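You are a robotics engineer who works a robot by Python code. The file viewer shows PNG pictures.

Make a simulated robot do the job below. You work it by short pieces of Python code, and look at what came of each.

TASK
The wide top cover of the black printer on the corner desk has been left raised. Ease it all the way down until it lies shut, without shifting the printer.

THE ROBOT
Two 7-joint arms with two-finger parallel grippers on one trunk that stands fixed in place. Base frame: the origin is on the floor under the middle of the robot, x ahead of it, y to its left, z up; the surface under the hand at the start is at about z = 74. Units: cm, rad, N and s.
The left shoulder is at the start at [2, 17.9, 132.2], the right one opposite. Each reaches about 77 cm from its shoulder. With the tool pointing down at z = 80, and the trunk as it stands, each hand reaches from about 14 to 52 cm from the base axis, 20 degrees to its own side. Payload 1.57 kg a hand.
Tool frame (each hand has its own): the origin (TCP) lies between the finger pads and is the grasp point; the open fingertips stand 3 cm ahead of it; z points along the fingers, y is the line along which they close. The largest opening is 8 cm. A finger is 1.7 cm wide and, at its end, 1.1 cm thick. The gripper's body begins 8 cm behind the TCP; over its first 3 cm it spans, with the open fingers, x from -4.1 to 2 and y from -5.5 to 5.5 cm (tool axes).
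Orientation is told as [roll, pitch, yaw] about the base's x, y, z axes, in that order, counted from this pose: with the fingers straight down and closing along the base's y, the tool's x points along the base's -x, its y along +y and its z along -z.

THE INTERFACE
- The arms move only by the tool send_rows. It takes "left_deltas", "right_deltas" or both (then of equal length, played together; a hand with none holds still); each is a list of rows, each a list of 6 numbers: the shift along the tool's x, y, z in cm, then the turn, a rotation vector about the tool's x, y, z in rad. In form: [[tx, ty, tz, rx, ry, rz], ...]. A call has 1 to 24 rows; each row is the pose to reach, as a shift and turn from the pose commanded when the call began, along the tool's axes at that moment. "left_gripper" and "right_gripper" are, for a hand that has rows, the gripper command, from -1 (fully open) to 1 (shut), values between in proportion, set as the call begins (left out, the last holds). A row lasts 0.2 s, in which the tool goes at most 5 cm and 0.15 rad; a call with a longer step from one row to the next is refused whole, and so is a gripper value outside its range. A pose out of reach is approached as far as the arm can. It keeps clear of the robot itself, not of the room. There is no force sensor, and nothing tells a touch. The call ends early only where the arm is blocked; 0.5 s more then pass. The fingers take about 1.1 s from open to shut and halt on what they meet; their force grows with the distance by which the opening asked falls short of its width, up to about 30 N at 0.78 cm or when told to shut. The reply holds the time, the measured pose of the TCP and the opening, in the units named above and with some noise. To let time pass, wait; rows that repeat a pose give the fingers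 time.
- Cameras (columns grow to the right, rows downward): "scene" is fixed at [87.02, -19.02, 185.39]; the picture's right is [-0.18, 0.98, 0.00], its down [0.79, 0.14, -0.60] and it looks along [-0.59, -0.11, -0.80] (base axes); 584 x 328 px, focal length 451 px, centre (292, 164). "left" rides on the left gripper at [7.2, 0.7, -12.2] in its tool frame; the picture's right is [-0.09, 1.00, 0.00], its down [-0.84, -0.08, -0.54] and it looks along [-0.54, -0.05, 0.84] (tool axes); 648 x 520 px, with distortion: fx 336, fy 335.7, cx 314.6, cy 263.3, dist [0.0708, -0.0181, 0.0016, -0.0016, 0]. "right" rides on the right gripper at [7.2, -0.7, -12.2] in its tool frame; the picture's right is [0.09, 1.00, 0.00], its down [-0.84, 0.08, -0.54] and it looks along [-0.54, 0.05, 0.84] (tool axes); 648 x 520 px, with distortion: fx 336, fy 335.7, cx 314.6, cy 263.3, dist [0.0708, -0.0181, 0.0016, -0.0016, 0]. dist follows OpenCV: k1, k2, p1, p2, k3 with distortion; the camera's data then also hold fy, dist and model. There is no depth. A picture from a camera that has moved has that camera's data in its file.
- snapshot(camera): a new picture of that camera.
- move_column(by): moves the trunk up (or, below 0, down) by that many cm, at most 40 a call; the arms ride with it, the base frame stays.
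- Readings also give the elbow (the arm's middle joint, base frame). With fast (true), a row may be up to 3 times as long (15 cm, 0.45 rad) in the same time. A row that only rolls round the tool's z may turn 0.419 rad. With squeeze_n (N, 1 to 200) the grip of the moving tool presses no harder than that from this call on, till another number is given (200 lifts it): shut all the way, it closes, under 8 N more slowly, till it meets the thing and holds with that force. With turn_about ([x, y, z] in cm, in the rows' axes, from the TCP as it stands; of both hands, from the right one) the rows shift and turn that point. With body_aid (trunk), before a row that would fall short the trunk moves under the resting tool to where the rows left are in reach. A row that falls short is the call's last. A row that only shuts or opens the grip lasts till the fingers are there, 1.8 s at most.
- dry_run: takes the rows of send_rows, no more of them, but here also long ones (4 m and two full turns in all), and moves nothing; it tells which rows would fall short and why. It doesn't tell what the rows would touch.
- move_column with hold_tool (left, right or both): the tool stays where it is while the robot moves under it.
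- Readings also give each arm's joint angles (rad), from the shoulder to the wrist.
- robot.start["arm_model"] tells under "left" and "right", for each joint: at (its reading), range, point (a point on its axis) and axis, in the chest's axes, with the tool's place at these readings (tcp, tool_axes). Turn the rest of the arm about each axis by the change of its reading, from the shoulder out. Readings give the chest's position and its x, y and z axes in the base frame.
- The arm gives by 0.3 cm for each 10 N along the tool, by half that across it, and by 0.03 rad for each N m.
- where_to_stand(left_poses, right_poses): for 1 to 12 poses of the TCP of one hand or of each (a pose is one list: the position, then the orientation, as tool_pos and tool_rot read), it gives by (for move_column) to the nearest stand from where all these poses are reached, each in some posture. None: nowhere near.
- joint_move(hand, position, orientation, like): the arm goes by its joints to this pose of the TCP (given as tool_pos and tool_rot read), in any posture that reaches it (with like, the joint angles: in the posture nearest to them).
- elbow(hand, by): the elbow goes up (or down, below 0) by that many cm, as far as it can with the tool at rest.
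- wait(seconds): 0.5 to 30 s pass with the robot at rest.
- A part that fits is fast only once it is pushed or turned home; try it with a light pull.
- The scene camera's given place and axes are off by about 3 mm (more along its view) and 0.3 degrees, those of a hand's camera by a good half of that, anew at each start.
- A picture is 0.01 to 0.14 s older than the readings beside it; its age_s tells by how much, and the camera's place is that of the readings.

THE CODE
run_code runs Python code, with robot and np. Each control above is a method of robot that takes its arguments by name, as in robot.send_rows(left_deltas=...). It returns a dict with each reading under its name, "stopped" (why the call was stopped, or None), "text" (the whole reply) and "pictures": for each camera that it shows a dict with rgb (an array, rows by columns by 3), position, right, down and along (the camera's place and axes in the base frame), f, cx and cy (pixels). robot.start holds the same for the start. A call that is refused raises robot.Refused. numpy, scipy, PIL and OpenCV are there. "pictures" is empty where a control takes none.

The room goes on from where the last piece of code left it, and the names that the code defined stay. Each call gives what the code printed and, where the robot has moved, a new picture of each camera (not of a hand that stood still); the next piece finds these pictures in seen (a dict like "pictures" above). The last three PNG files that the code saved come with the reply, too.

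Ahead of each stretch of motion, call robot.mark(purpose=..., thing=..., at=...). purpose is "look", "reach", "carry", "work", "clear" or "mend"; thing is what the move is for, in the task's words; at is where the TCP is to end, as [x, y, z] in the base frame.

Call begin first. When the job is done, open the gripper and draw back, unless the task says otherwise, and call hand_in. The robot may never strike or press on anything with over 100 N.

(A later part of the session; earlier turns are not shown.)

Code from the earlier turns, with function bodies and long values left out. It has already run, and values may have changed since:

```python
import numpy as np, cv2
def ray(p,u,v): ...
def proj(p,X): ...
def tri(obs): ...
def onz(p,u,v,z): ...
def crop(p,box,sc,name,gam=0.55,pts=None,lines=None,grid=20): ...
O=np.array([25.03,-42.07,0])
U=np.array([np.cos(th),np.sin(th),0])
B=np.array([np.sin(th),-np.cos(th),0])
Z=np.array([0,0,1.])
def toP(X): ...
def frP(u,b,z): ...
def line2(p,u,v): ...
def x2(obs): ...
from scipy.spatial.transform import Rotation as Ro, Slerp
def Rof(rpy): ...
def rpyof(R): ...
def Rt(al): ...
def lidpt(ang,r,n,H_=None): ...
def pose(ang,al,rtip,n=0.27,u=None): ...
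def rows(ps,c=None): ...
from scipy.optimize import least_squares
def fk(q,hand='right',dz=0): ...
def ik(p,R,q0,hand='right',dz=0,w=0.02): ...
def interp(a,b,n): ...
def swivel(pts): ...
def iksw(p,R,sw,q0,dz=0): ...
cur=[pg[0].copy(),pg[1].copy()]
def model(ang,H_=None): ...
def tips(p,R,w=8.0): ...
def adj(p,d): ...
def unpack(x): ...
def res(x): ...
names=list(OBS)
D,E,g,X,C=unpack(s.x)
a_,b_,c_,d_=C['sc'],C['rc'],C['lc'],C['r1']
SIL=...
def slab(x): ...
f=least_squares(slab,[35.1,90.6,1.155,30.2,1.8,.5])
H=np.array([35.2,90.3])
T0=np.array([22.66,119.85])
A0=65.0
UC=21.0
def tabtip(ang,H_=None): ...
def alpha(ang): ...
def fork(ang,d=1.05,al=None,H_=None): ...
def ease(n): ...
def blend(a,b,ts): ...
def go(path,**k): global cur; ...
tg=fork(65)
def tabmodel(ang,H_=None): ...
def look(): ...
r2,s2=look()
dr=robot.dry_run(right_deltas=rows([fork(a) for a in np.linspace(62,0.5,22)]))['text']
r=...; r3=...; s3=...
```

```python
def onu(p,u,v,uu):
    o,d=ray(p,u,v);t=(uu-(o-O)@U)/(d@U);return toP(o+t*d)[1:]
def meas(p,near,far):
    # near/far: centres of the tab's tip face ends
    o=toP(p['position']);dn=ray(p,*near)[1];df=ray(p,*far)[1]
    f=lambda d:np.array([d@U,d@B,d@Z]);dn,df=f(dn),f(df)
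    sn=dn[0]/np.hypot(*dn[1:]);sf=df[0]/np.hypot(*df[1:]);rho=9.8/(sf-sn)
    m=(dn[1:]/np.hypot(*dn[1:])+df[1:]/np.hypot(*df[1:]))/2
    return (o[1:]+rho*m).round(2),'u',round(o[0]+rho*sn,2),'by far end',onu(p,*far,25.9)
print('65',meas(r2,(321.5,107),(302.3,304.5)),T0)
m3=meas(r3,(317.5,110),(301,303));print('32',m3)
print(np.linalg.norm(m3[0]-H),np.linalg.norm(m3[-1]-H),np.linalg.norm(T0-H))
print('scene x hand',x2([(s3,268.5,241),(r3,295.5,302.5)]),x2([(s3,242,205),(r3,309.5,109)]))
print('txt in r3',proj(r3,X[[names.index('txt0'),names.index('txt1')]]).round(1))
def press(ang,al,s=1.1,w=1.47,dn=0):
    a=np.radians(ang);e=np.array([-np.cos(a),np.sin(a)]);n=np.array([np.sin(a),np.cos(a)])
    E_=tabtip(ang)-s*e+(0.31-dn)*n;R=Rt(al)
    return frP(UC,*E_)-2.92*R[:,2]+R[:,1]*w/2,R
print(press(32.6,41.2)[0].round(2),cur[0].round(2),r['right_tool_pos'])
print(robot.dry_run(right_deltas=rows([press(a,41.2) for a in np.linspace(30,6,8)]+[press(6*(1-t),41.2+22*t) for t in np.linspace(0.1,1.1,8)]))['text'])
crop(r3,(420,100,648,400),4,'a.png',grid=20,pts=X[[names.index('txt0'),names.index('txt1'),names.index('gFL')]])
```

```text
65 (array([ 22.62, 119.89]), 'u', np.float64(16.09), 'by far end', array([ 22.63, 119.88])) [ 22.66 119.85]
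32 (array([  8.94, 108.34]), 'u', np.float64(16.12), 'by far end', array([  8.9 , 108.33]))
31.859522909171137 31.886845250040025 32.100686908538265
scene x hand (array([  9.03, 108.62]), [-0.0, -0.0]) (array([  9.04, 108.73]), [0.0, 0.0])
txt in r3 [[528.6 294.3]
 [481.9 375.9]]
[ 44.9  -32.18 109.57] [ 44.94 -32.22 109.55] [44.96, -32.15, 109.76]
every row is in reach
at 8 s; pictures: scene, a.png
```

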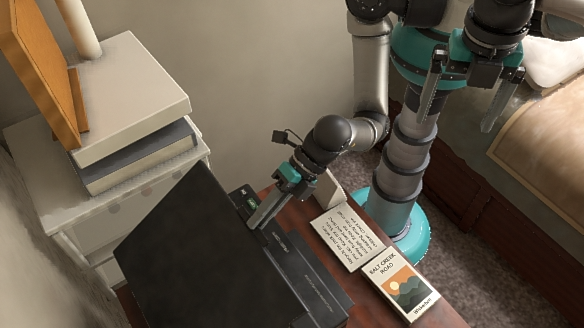

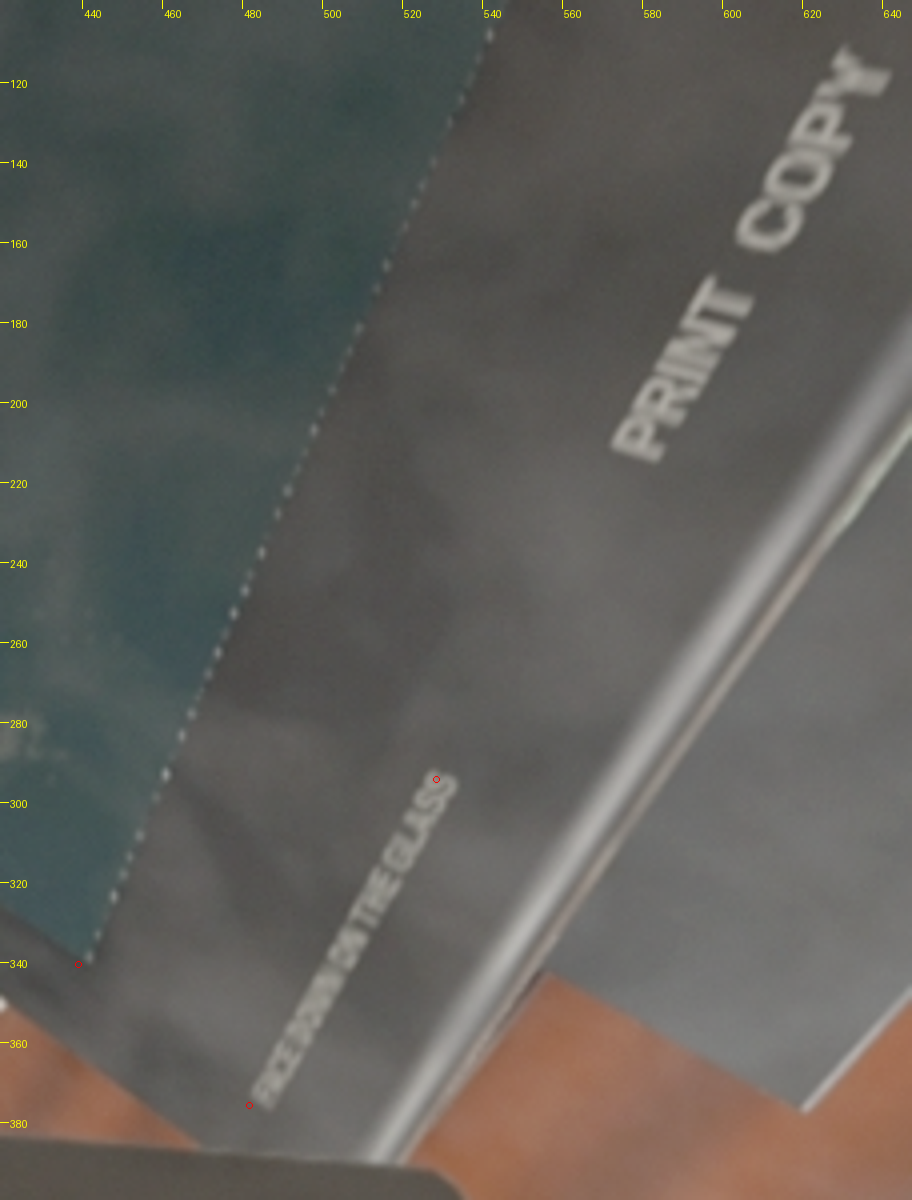

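```python
H=np.array([35.45,90.5]);T0=np.array([22.64,119.88])
print(tabtip(32.6),tabtip(0))
robot.mark(purpose="work",thing="printer's top cover",at=[float(v) for v in press(0,62)[0]])
path=[press(32.4-(32.4-4.5)*t,41.2+2*t) for t in ease(14)]
r=go(path)
r4,s4=look()
crop(r4,(230,60,480,380),4,'a.png',grid=10,lines=tabmodel(4.8))
crop(s4,(220,170,370,328),7,'b.png',grid=10,lines=tabmodel(4.8))
```

```text
[  8.89156804 108.44241321] [ 3.40893728 91.30672178]
None 10.7 pos [41.17, -28.49, 95.56] cmd [ 41.25 -28.58  95.5 ] rot [-0.82, 0.001, 0.789] [-0.817  0.     0.792] w 1.5 q [-0.016, -0.141, 0.101, 1.953, 2.524, 1.241, 2.192] elb [4.28, -13.89, 103.19] chest [0.08, 0.08, 132.23]
at 11 s; pictures: scene, right, a.png, b.png
```

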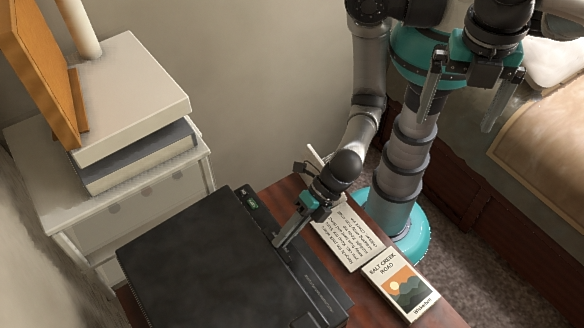

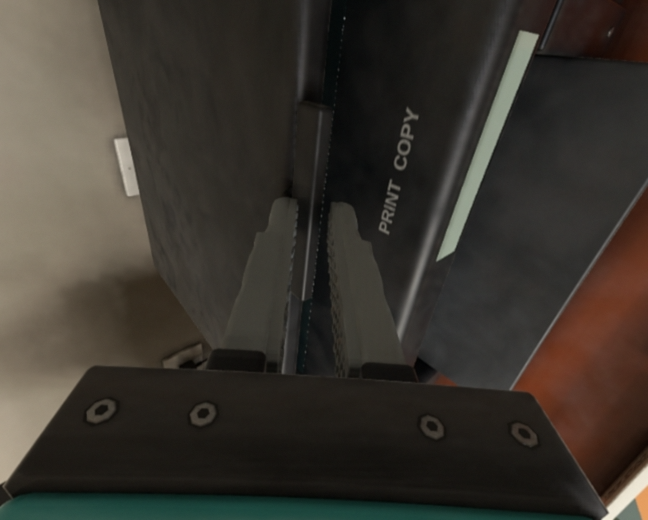

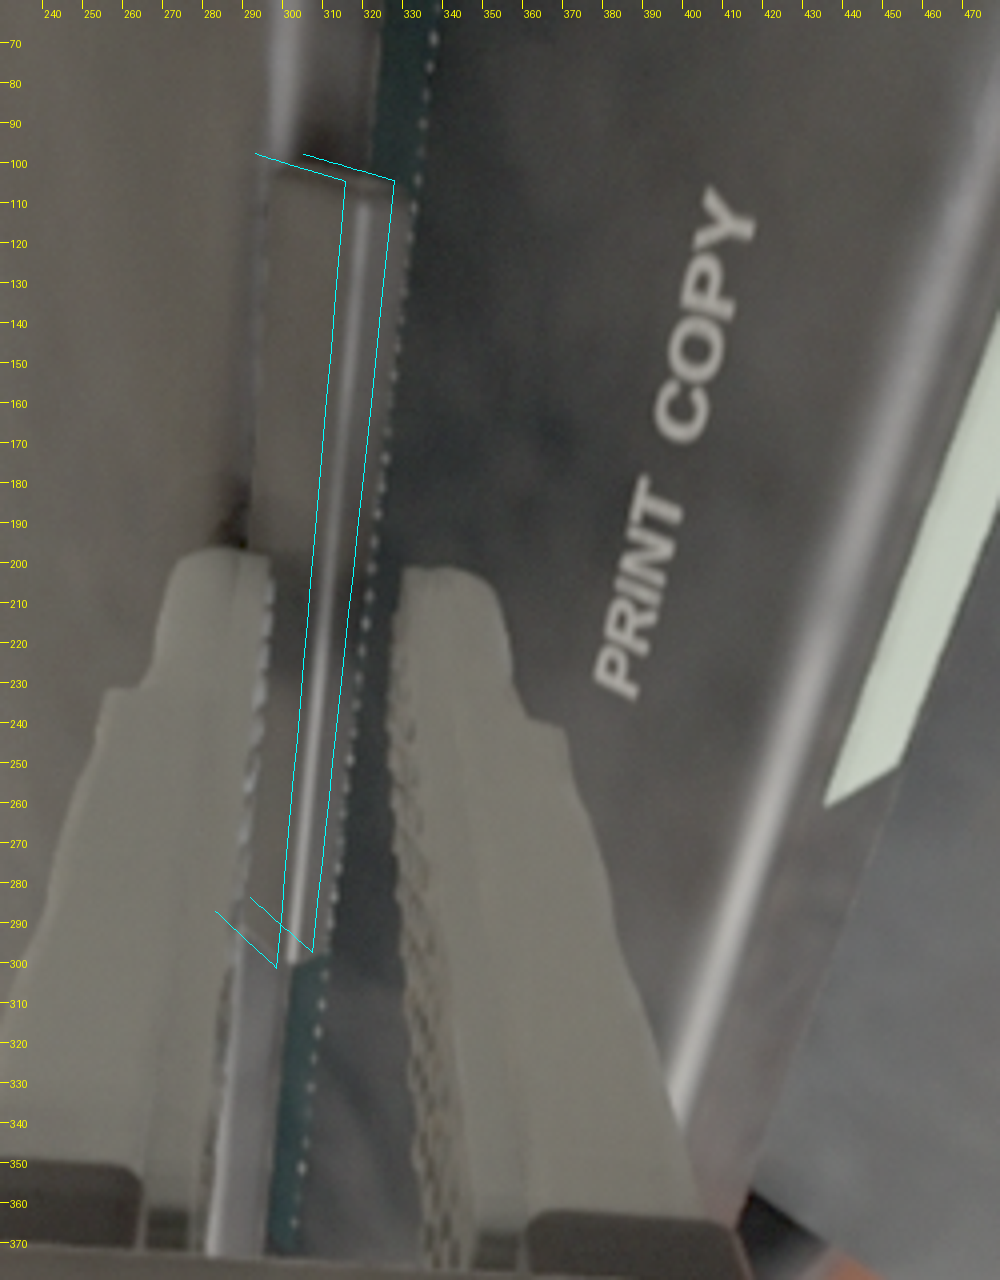

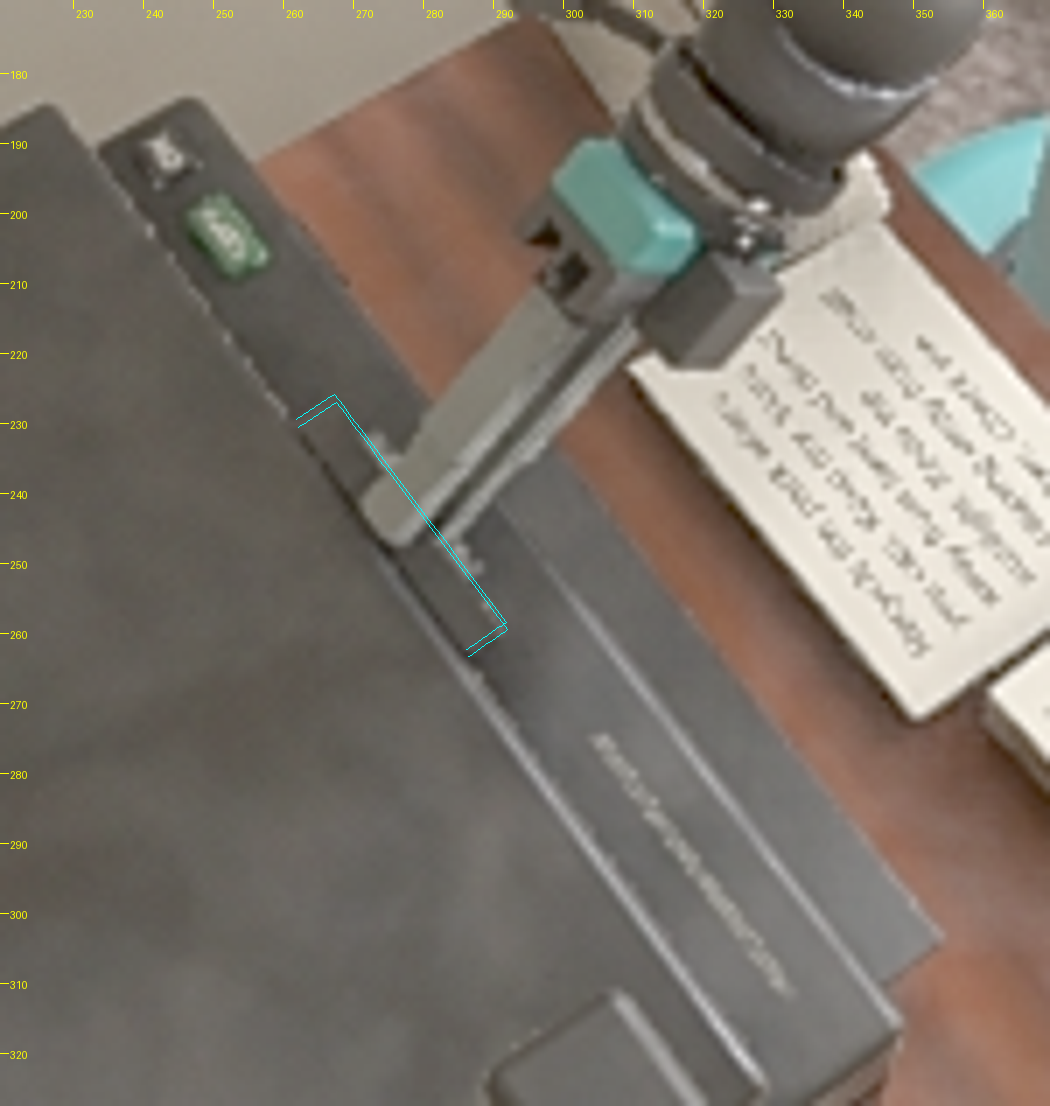

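```python
m4=meas(r4,(325.5,108.5),(306.5,299));print(m4,tabtip(4.5))
print('scene x hand',x2([(s4,292,259),(r4,302.7,299.5)]))
# text ends, PRINT COPY
for nm,ob in (('P',[(r3,577.5,212),(r4,383,232.5),(a_,287,251.3),(c_,173.5,123),(b_,411.5,158.5)]),('Y',[(r3,636,114.5),(r4,412,112),(a_,272.5,231.8),(c_,137.5,96),(b_,394,132)])):
    t=tri(ob);print(nm,toP(t[0]),t[1]);t=tri(ob[:2]);print(toP(t[0]),t[1])
print('lid under front edge silhouette',line2(r4,323.5,80),line2(r4,298,340))
for pt in ((323.5,80),(298,340)):
    p,d=line2(r4,*pt);print([(b,round(float(p[1]+d[1]*(b-p[0])/d[0]),2)) for b in (4.9,5.1,5.3)])
fin=[press(4.5-4.8*t,43.2+(62-43.2)*t) for t in ease(10)]
print(robot.dry_run(right_deltas=rows(fin))['text'])
for p,R in fin: print(toP(p+2.92*R[:,2]-.735*R[:,1]),toP(p+2.92*R[:,2]+(.735+1.1)*R[:,1]))
```

```text
(array([ 3.67, 93.68]), 'u', np.float64(16.25), 'by far end', array([ 3.52, 93.8 ])) [ 3.57100385 93.81814773]
scene x hand (array([ 3.59, 94.03]), [-0.0, -0.0])
P [22.19  2.29 89.8 ] [array([-1.7,  1.9]), array([-1.5, -2.5]), array([0.2, 0.1]), array([-0. , -0.9]), array([-0.1, -0.1])]
[22.15  2.19 89.83] [array([0.1, 2. ]), array([-0.3, -2.4])]
Y [16.11  2.25 89.87] [array([-2.5,  3. ]), array([-2.1, -4.6]), array([0.3, 0.1]), array([ 0.3, -0.5]), array([-0.1, -0.4])]
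[16.12  2.22 89.7 ] [array([-1.4,  3.2]), array([ 0.6, -4.3])]
lid under front edge silhouette (array([ -6.66, 104.26]), array([ 0.70808312, -0.70612909])) (array([ -6.66, 104.26]), array([ 0.70989121, -0.70431134]))
[(4.9, 92.73), (5.1, 92.53), (5.3, 92.33)]
[(4.9, 92.79), (5.1, 92.59), (5.3, 92.39)]
every row is in reach
[21.    4.68 93.97] [21.    2.91 92.11]
[21.    4.66 93.77] [21.    2.84 91.96]
[21.    4.63 93.48] [21.    2.75 91.74]
[21.    4.6  93.13] [21.    2.64 91.47]
[21.    4.57 92.75] [21.    2.53 91.19]
[21.    4.55 92.37] [21.    2.43 90.91]
[21.    4.53 92.01] [21.    2.35 90.65]
[21.    4.51 91.72] [21.    2.29 90.44]
[21.    4.51 91.53] [21.    2.25 90.3 ]
[21.    4.5  91.45] [21.    2.23 90.25]
at 11 s; pictures: scene
```

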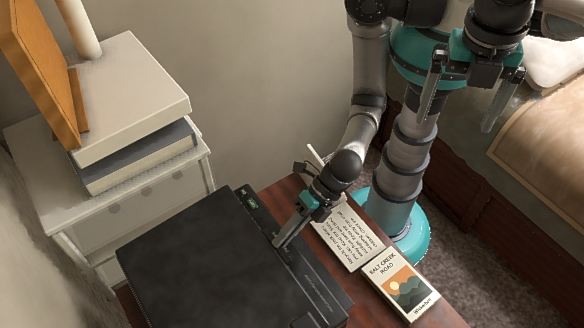

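```python
fin=[press(4.5-5.1*t,43.2+(66-43.2)*t) for t in ease(11)]
dr=robot.dry_run(right_deltas=rows(fin))['text'];print(dr)
p,R=fin[-1];print(toP(p+2.92*R[:,2]-.735*R[:,1]),toP(p+2.92*R[:,2]+(.735+1.1)*R[:,1]))
if 'every row' in dr:
    robot.mark(purpose="work",thing="printer's top cover",at=[float(v) for v in p])
    r=go(fin)
    p=np.array(r['right_tool_pos']);R=Rof(r['right_tool_rot']);print('upper tip',toP(p+2.92*R[:,2]-.735*R[:,1]))
    r5,s5=look()
    crop(r5,(230,60,480,380),4,'a.png',grid=10,lines=tabmodel(0))
    crop(s5,(220,170,370,328),7,'b.png',grid=10)
```

```text
every row is in reach
[21.    4.5  91.29] [21.    2.15 90.25]
None 13.2 pos [41.69, -28.82, 94.26] cmd [ 41.67 -28.99  93.66] rot [-0.428, -0.003, 0.79] [-0.419  0.     0.792] w 1.47 q [0.234, -0.15, 0.302, 1.826, 2.744, 1.602, 1.951] elb [11.46, -14.65, 104.83] chest [-0.04, 0.14, 132.26]
upper tip [21.14  4.42 91.91]
at 13 s; pictures: scene, right, a.png, b.png
```

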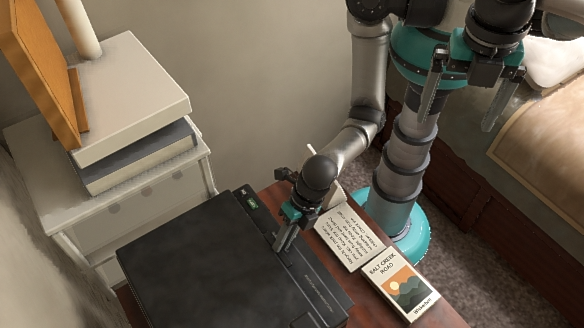

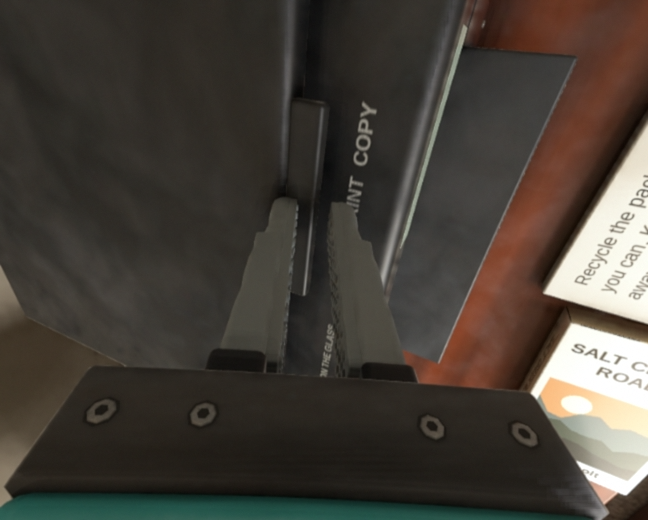

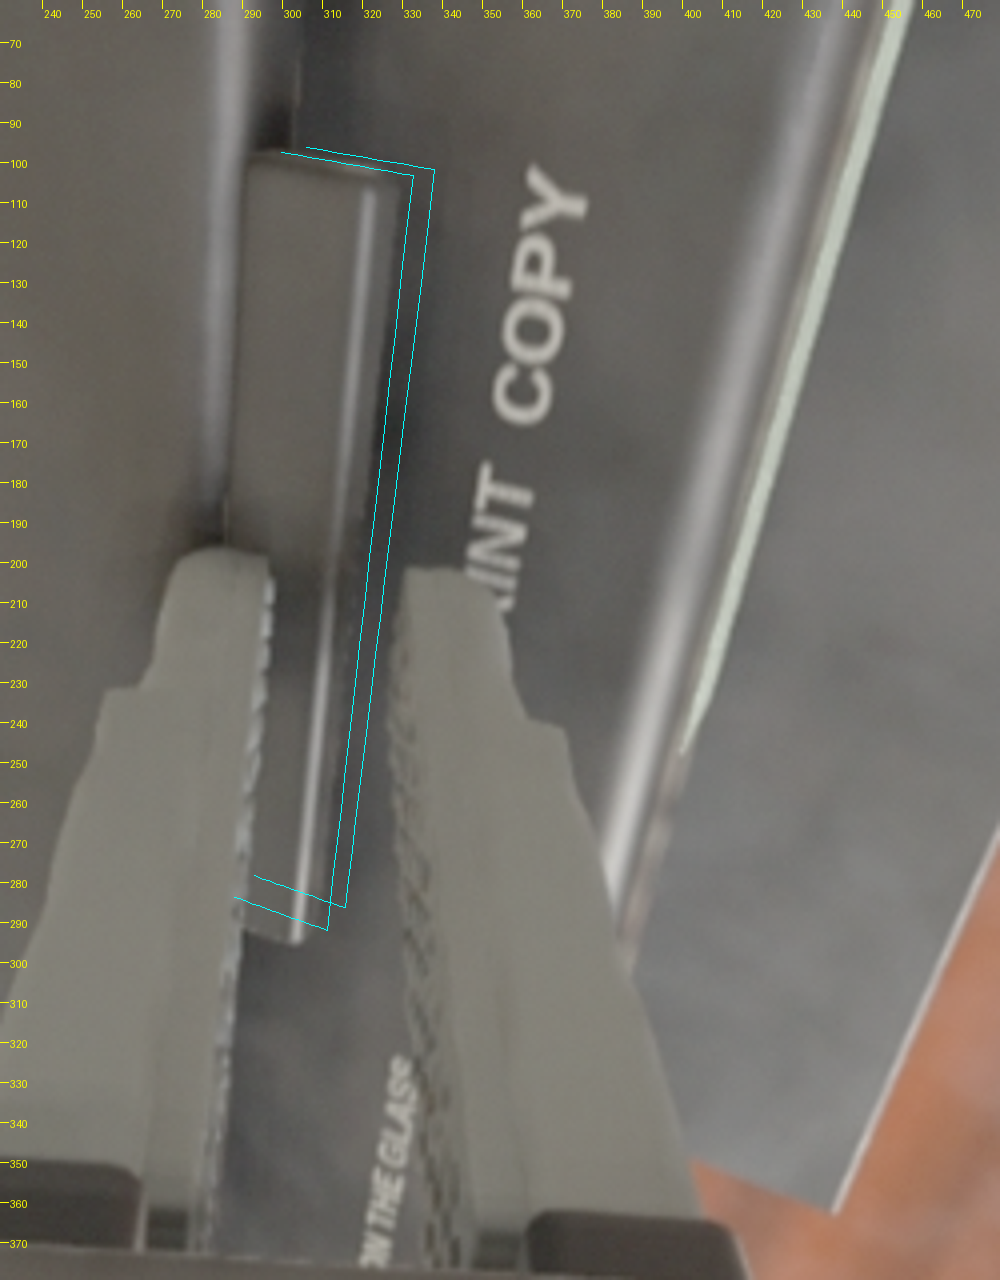

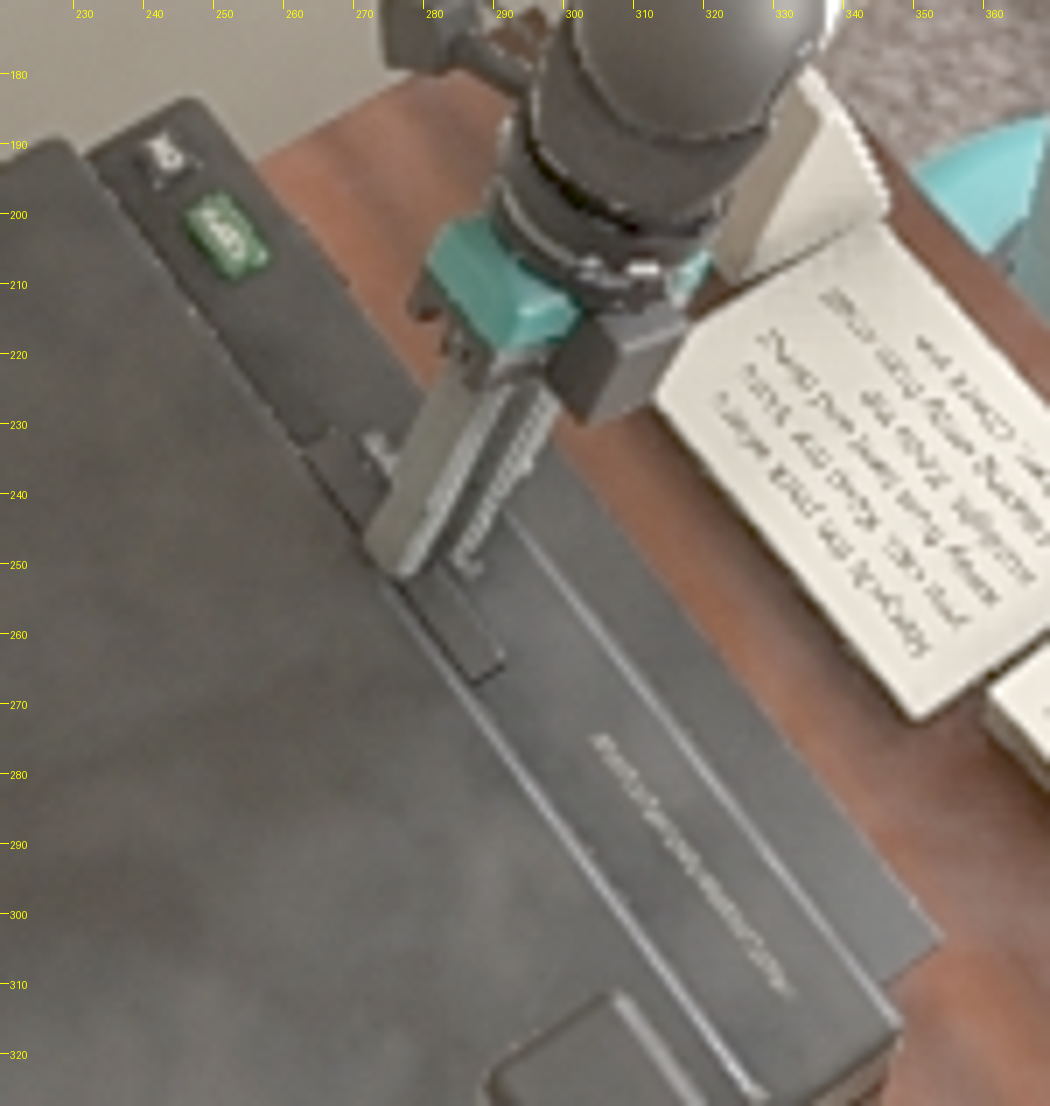

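```python
print(meas(r5,(325,106),(305.5,293)))
out=(cur[0]+11*Z-8*B,Rt(55))
path=blend(cur,out,ease(7))
dr=robot.dry_run(right_deltas=rows(path))['text'];print(dr)
if 'every row' in dr:
    robot.mark(purpose="clear",thing="printer's top cover",at=[float(v) for v in out[0]])
    r=go(path,right_gripper=-1)
    r6,s6=look();l6=adj(robot.snapshot(camera='left')['pictures']['left'],D[2])
    def box(z):
        c=[frP(.4,5.1,z),frP(41.6,5.1,z),frP(41.6,35.2,z),frP(.4,35.2,z)];return [(c[i],c[(i+1)%4]) for i in range(4)]
    mk=X[[names.index(n) for n in ('ON','COPY','FL','FR','txt0','txt1','tray','sun')]]
    crop(r6,(0,0,648,400),2,'a.png',grid=50,lines=box(91.9),pts=mk)
    crop(s6,(90,140,420,328),5,'b.png',grid=20,lines=box(91.9),pts=mk)
    crop(l6,(0,0,350,330),4,'c.png',grid=20,pts=mk)
```

```text
(array([ 3.72, 91.71]), 'u', np.float64(16.24), 'by far end', array([ 3.66, 91.86]))
every row is in reach
None 15.0 pos [35.95, -23.47, 104.57] cmd [ 35.97 -23.36 104.66] rot [-0.605, 0.002, 0.792] [-0.611  0.     0.792] w 8.02 q [0.093, -0.14, -0.045, 2.32, 2.55, 1.894, 2.032] elb [7.45, -13.64, 103.99] chest [0.09, 0.07, 132.3]
at 15 s; pictures: scene, right, a.png, b.png, c.png
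```

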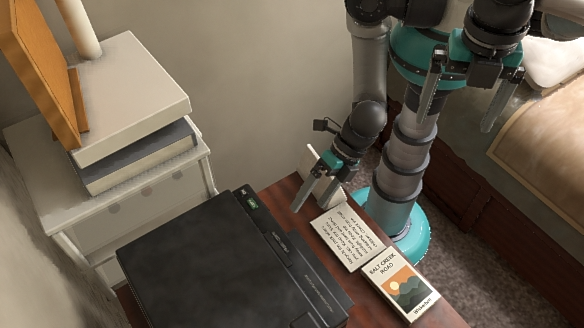

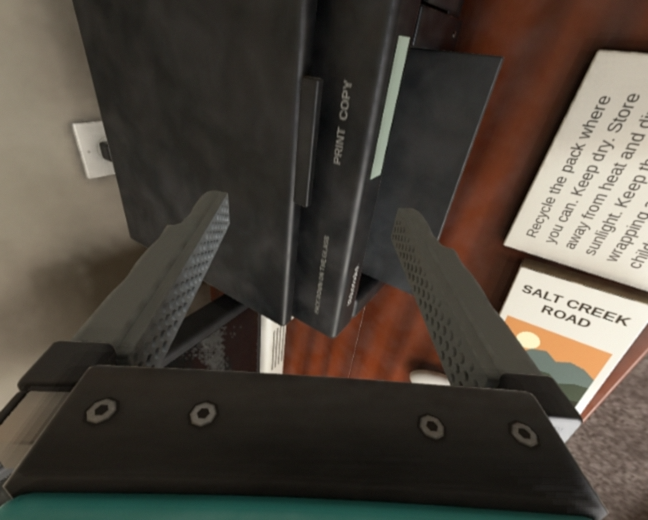

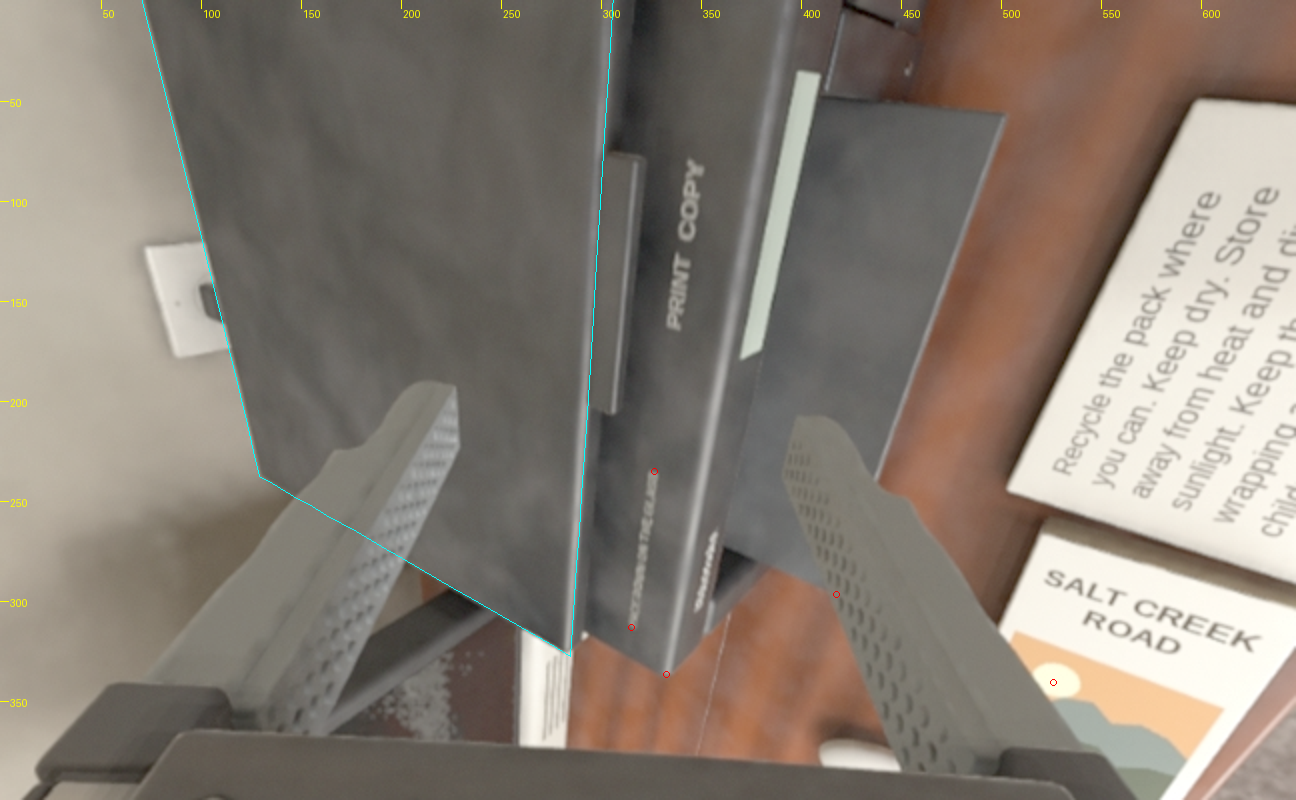

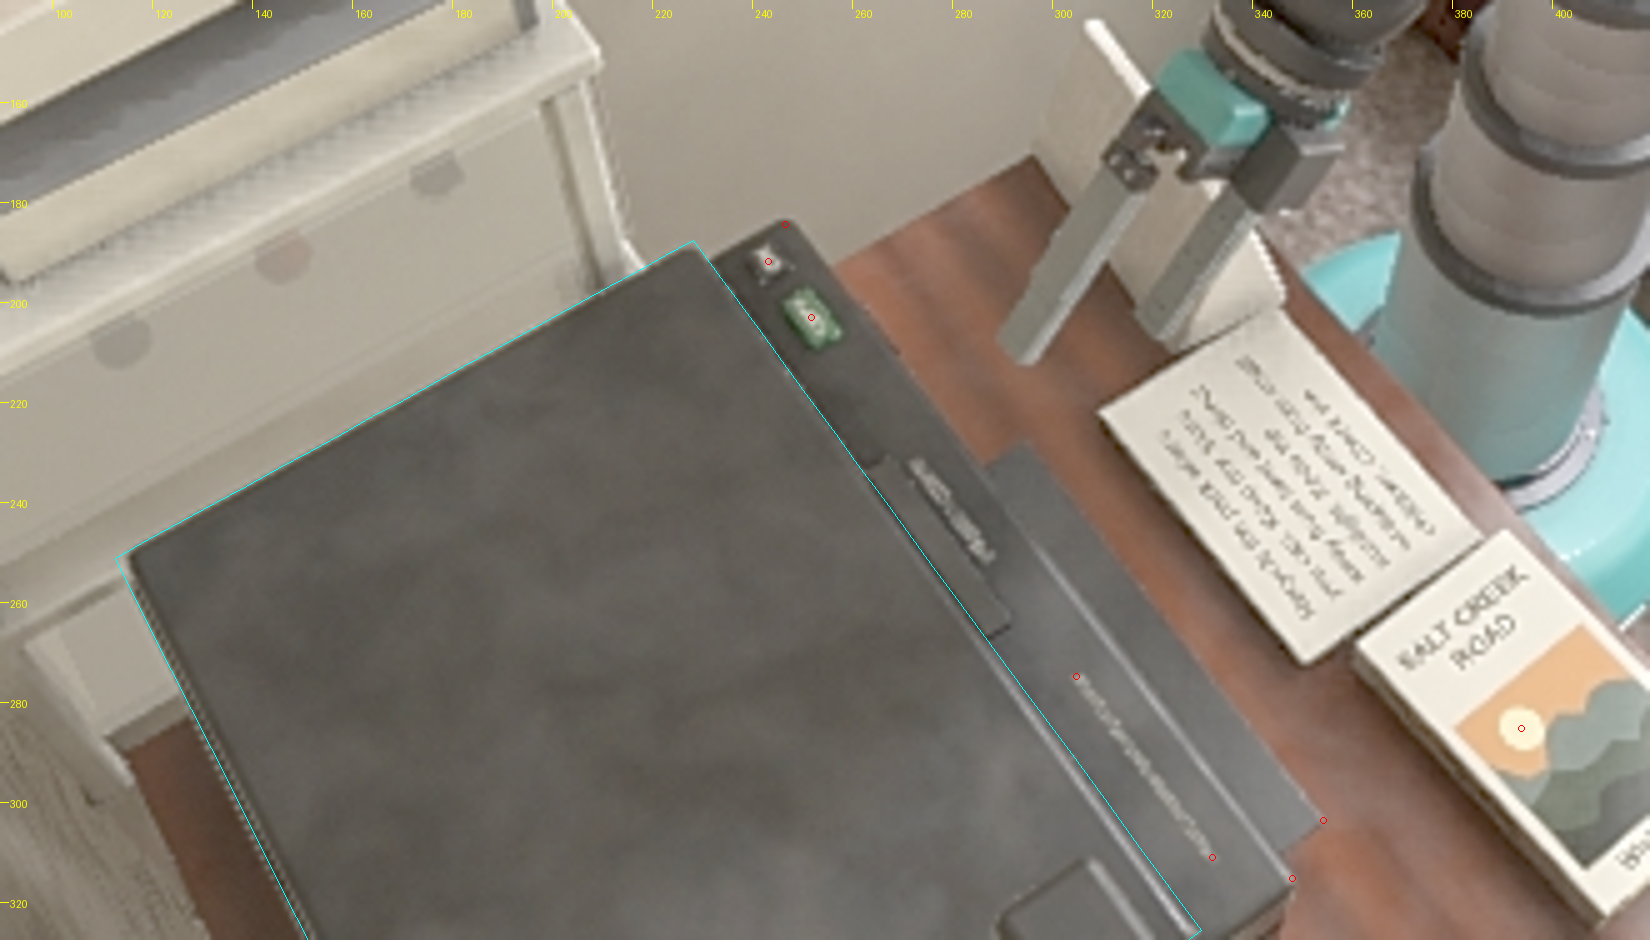

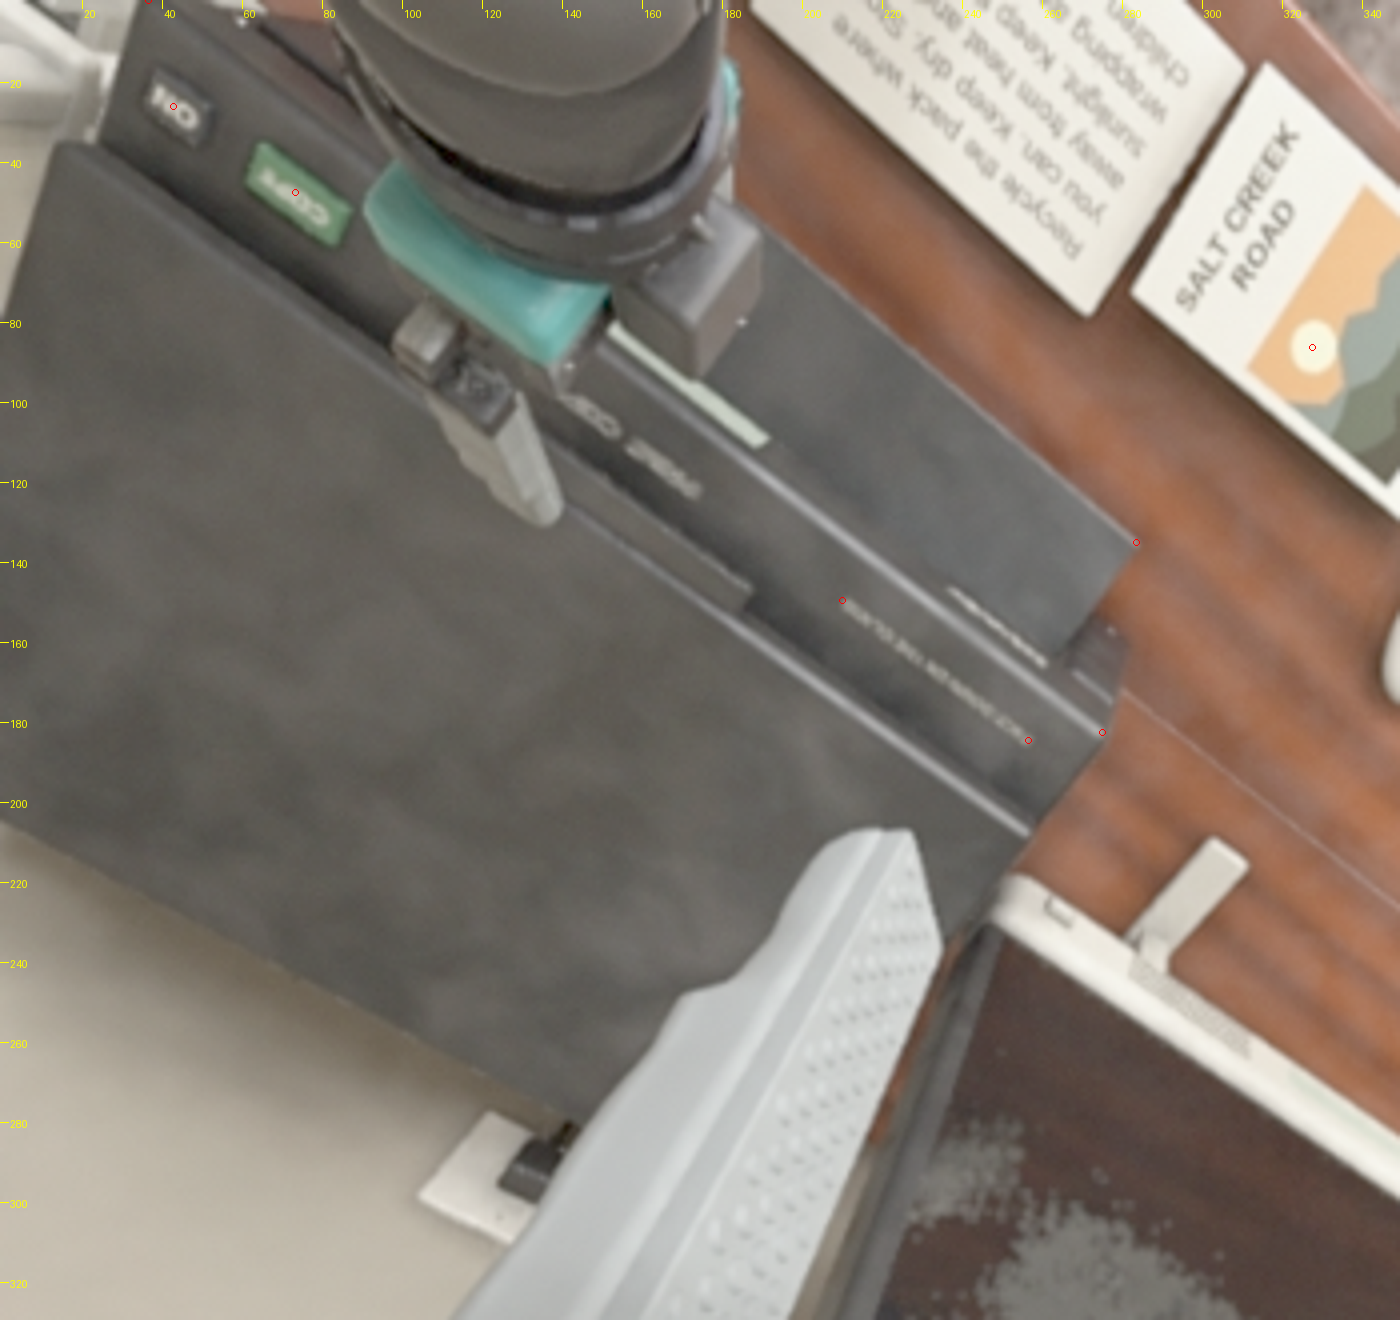

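Request:
hand_in()

```text
Handed in.
```

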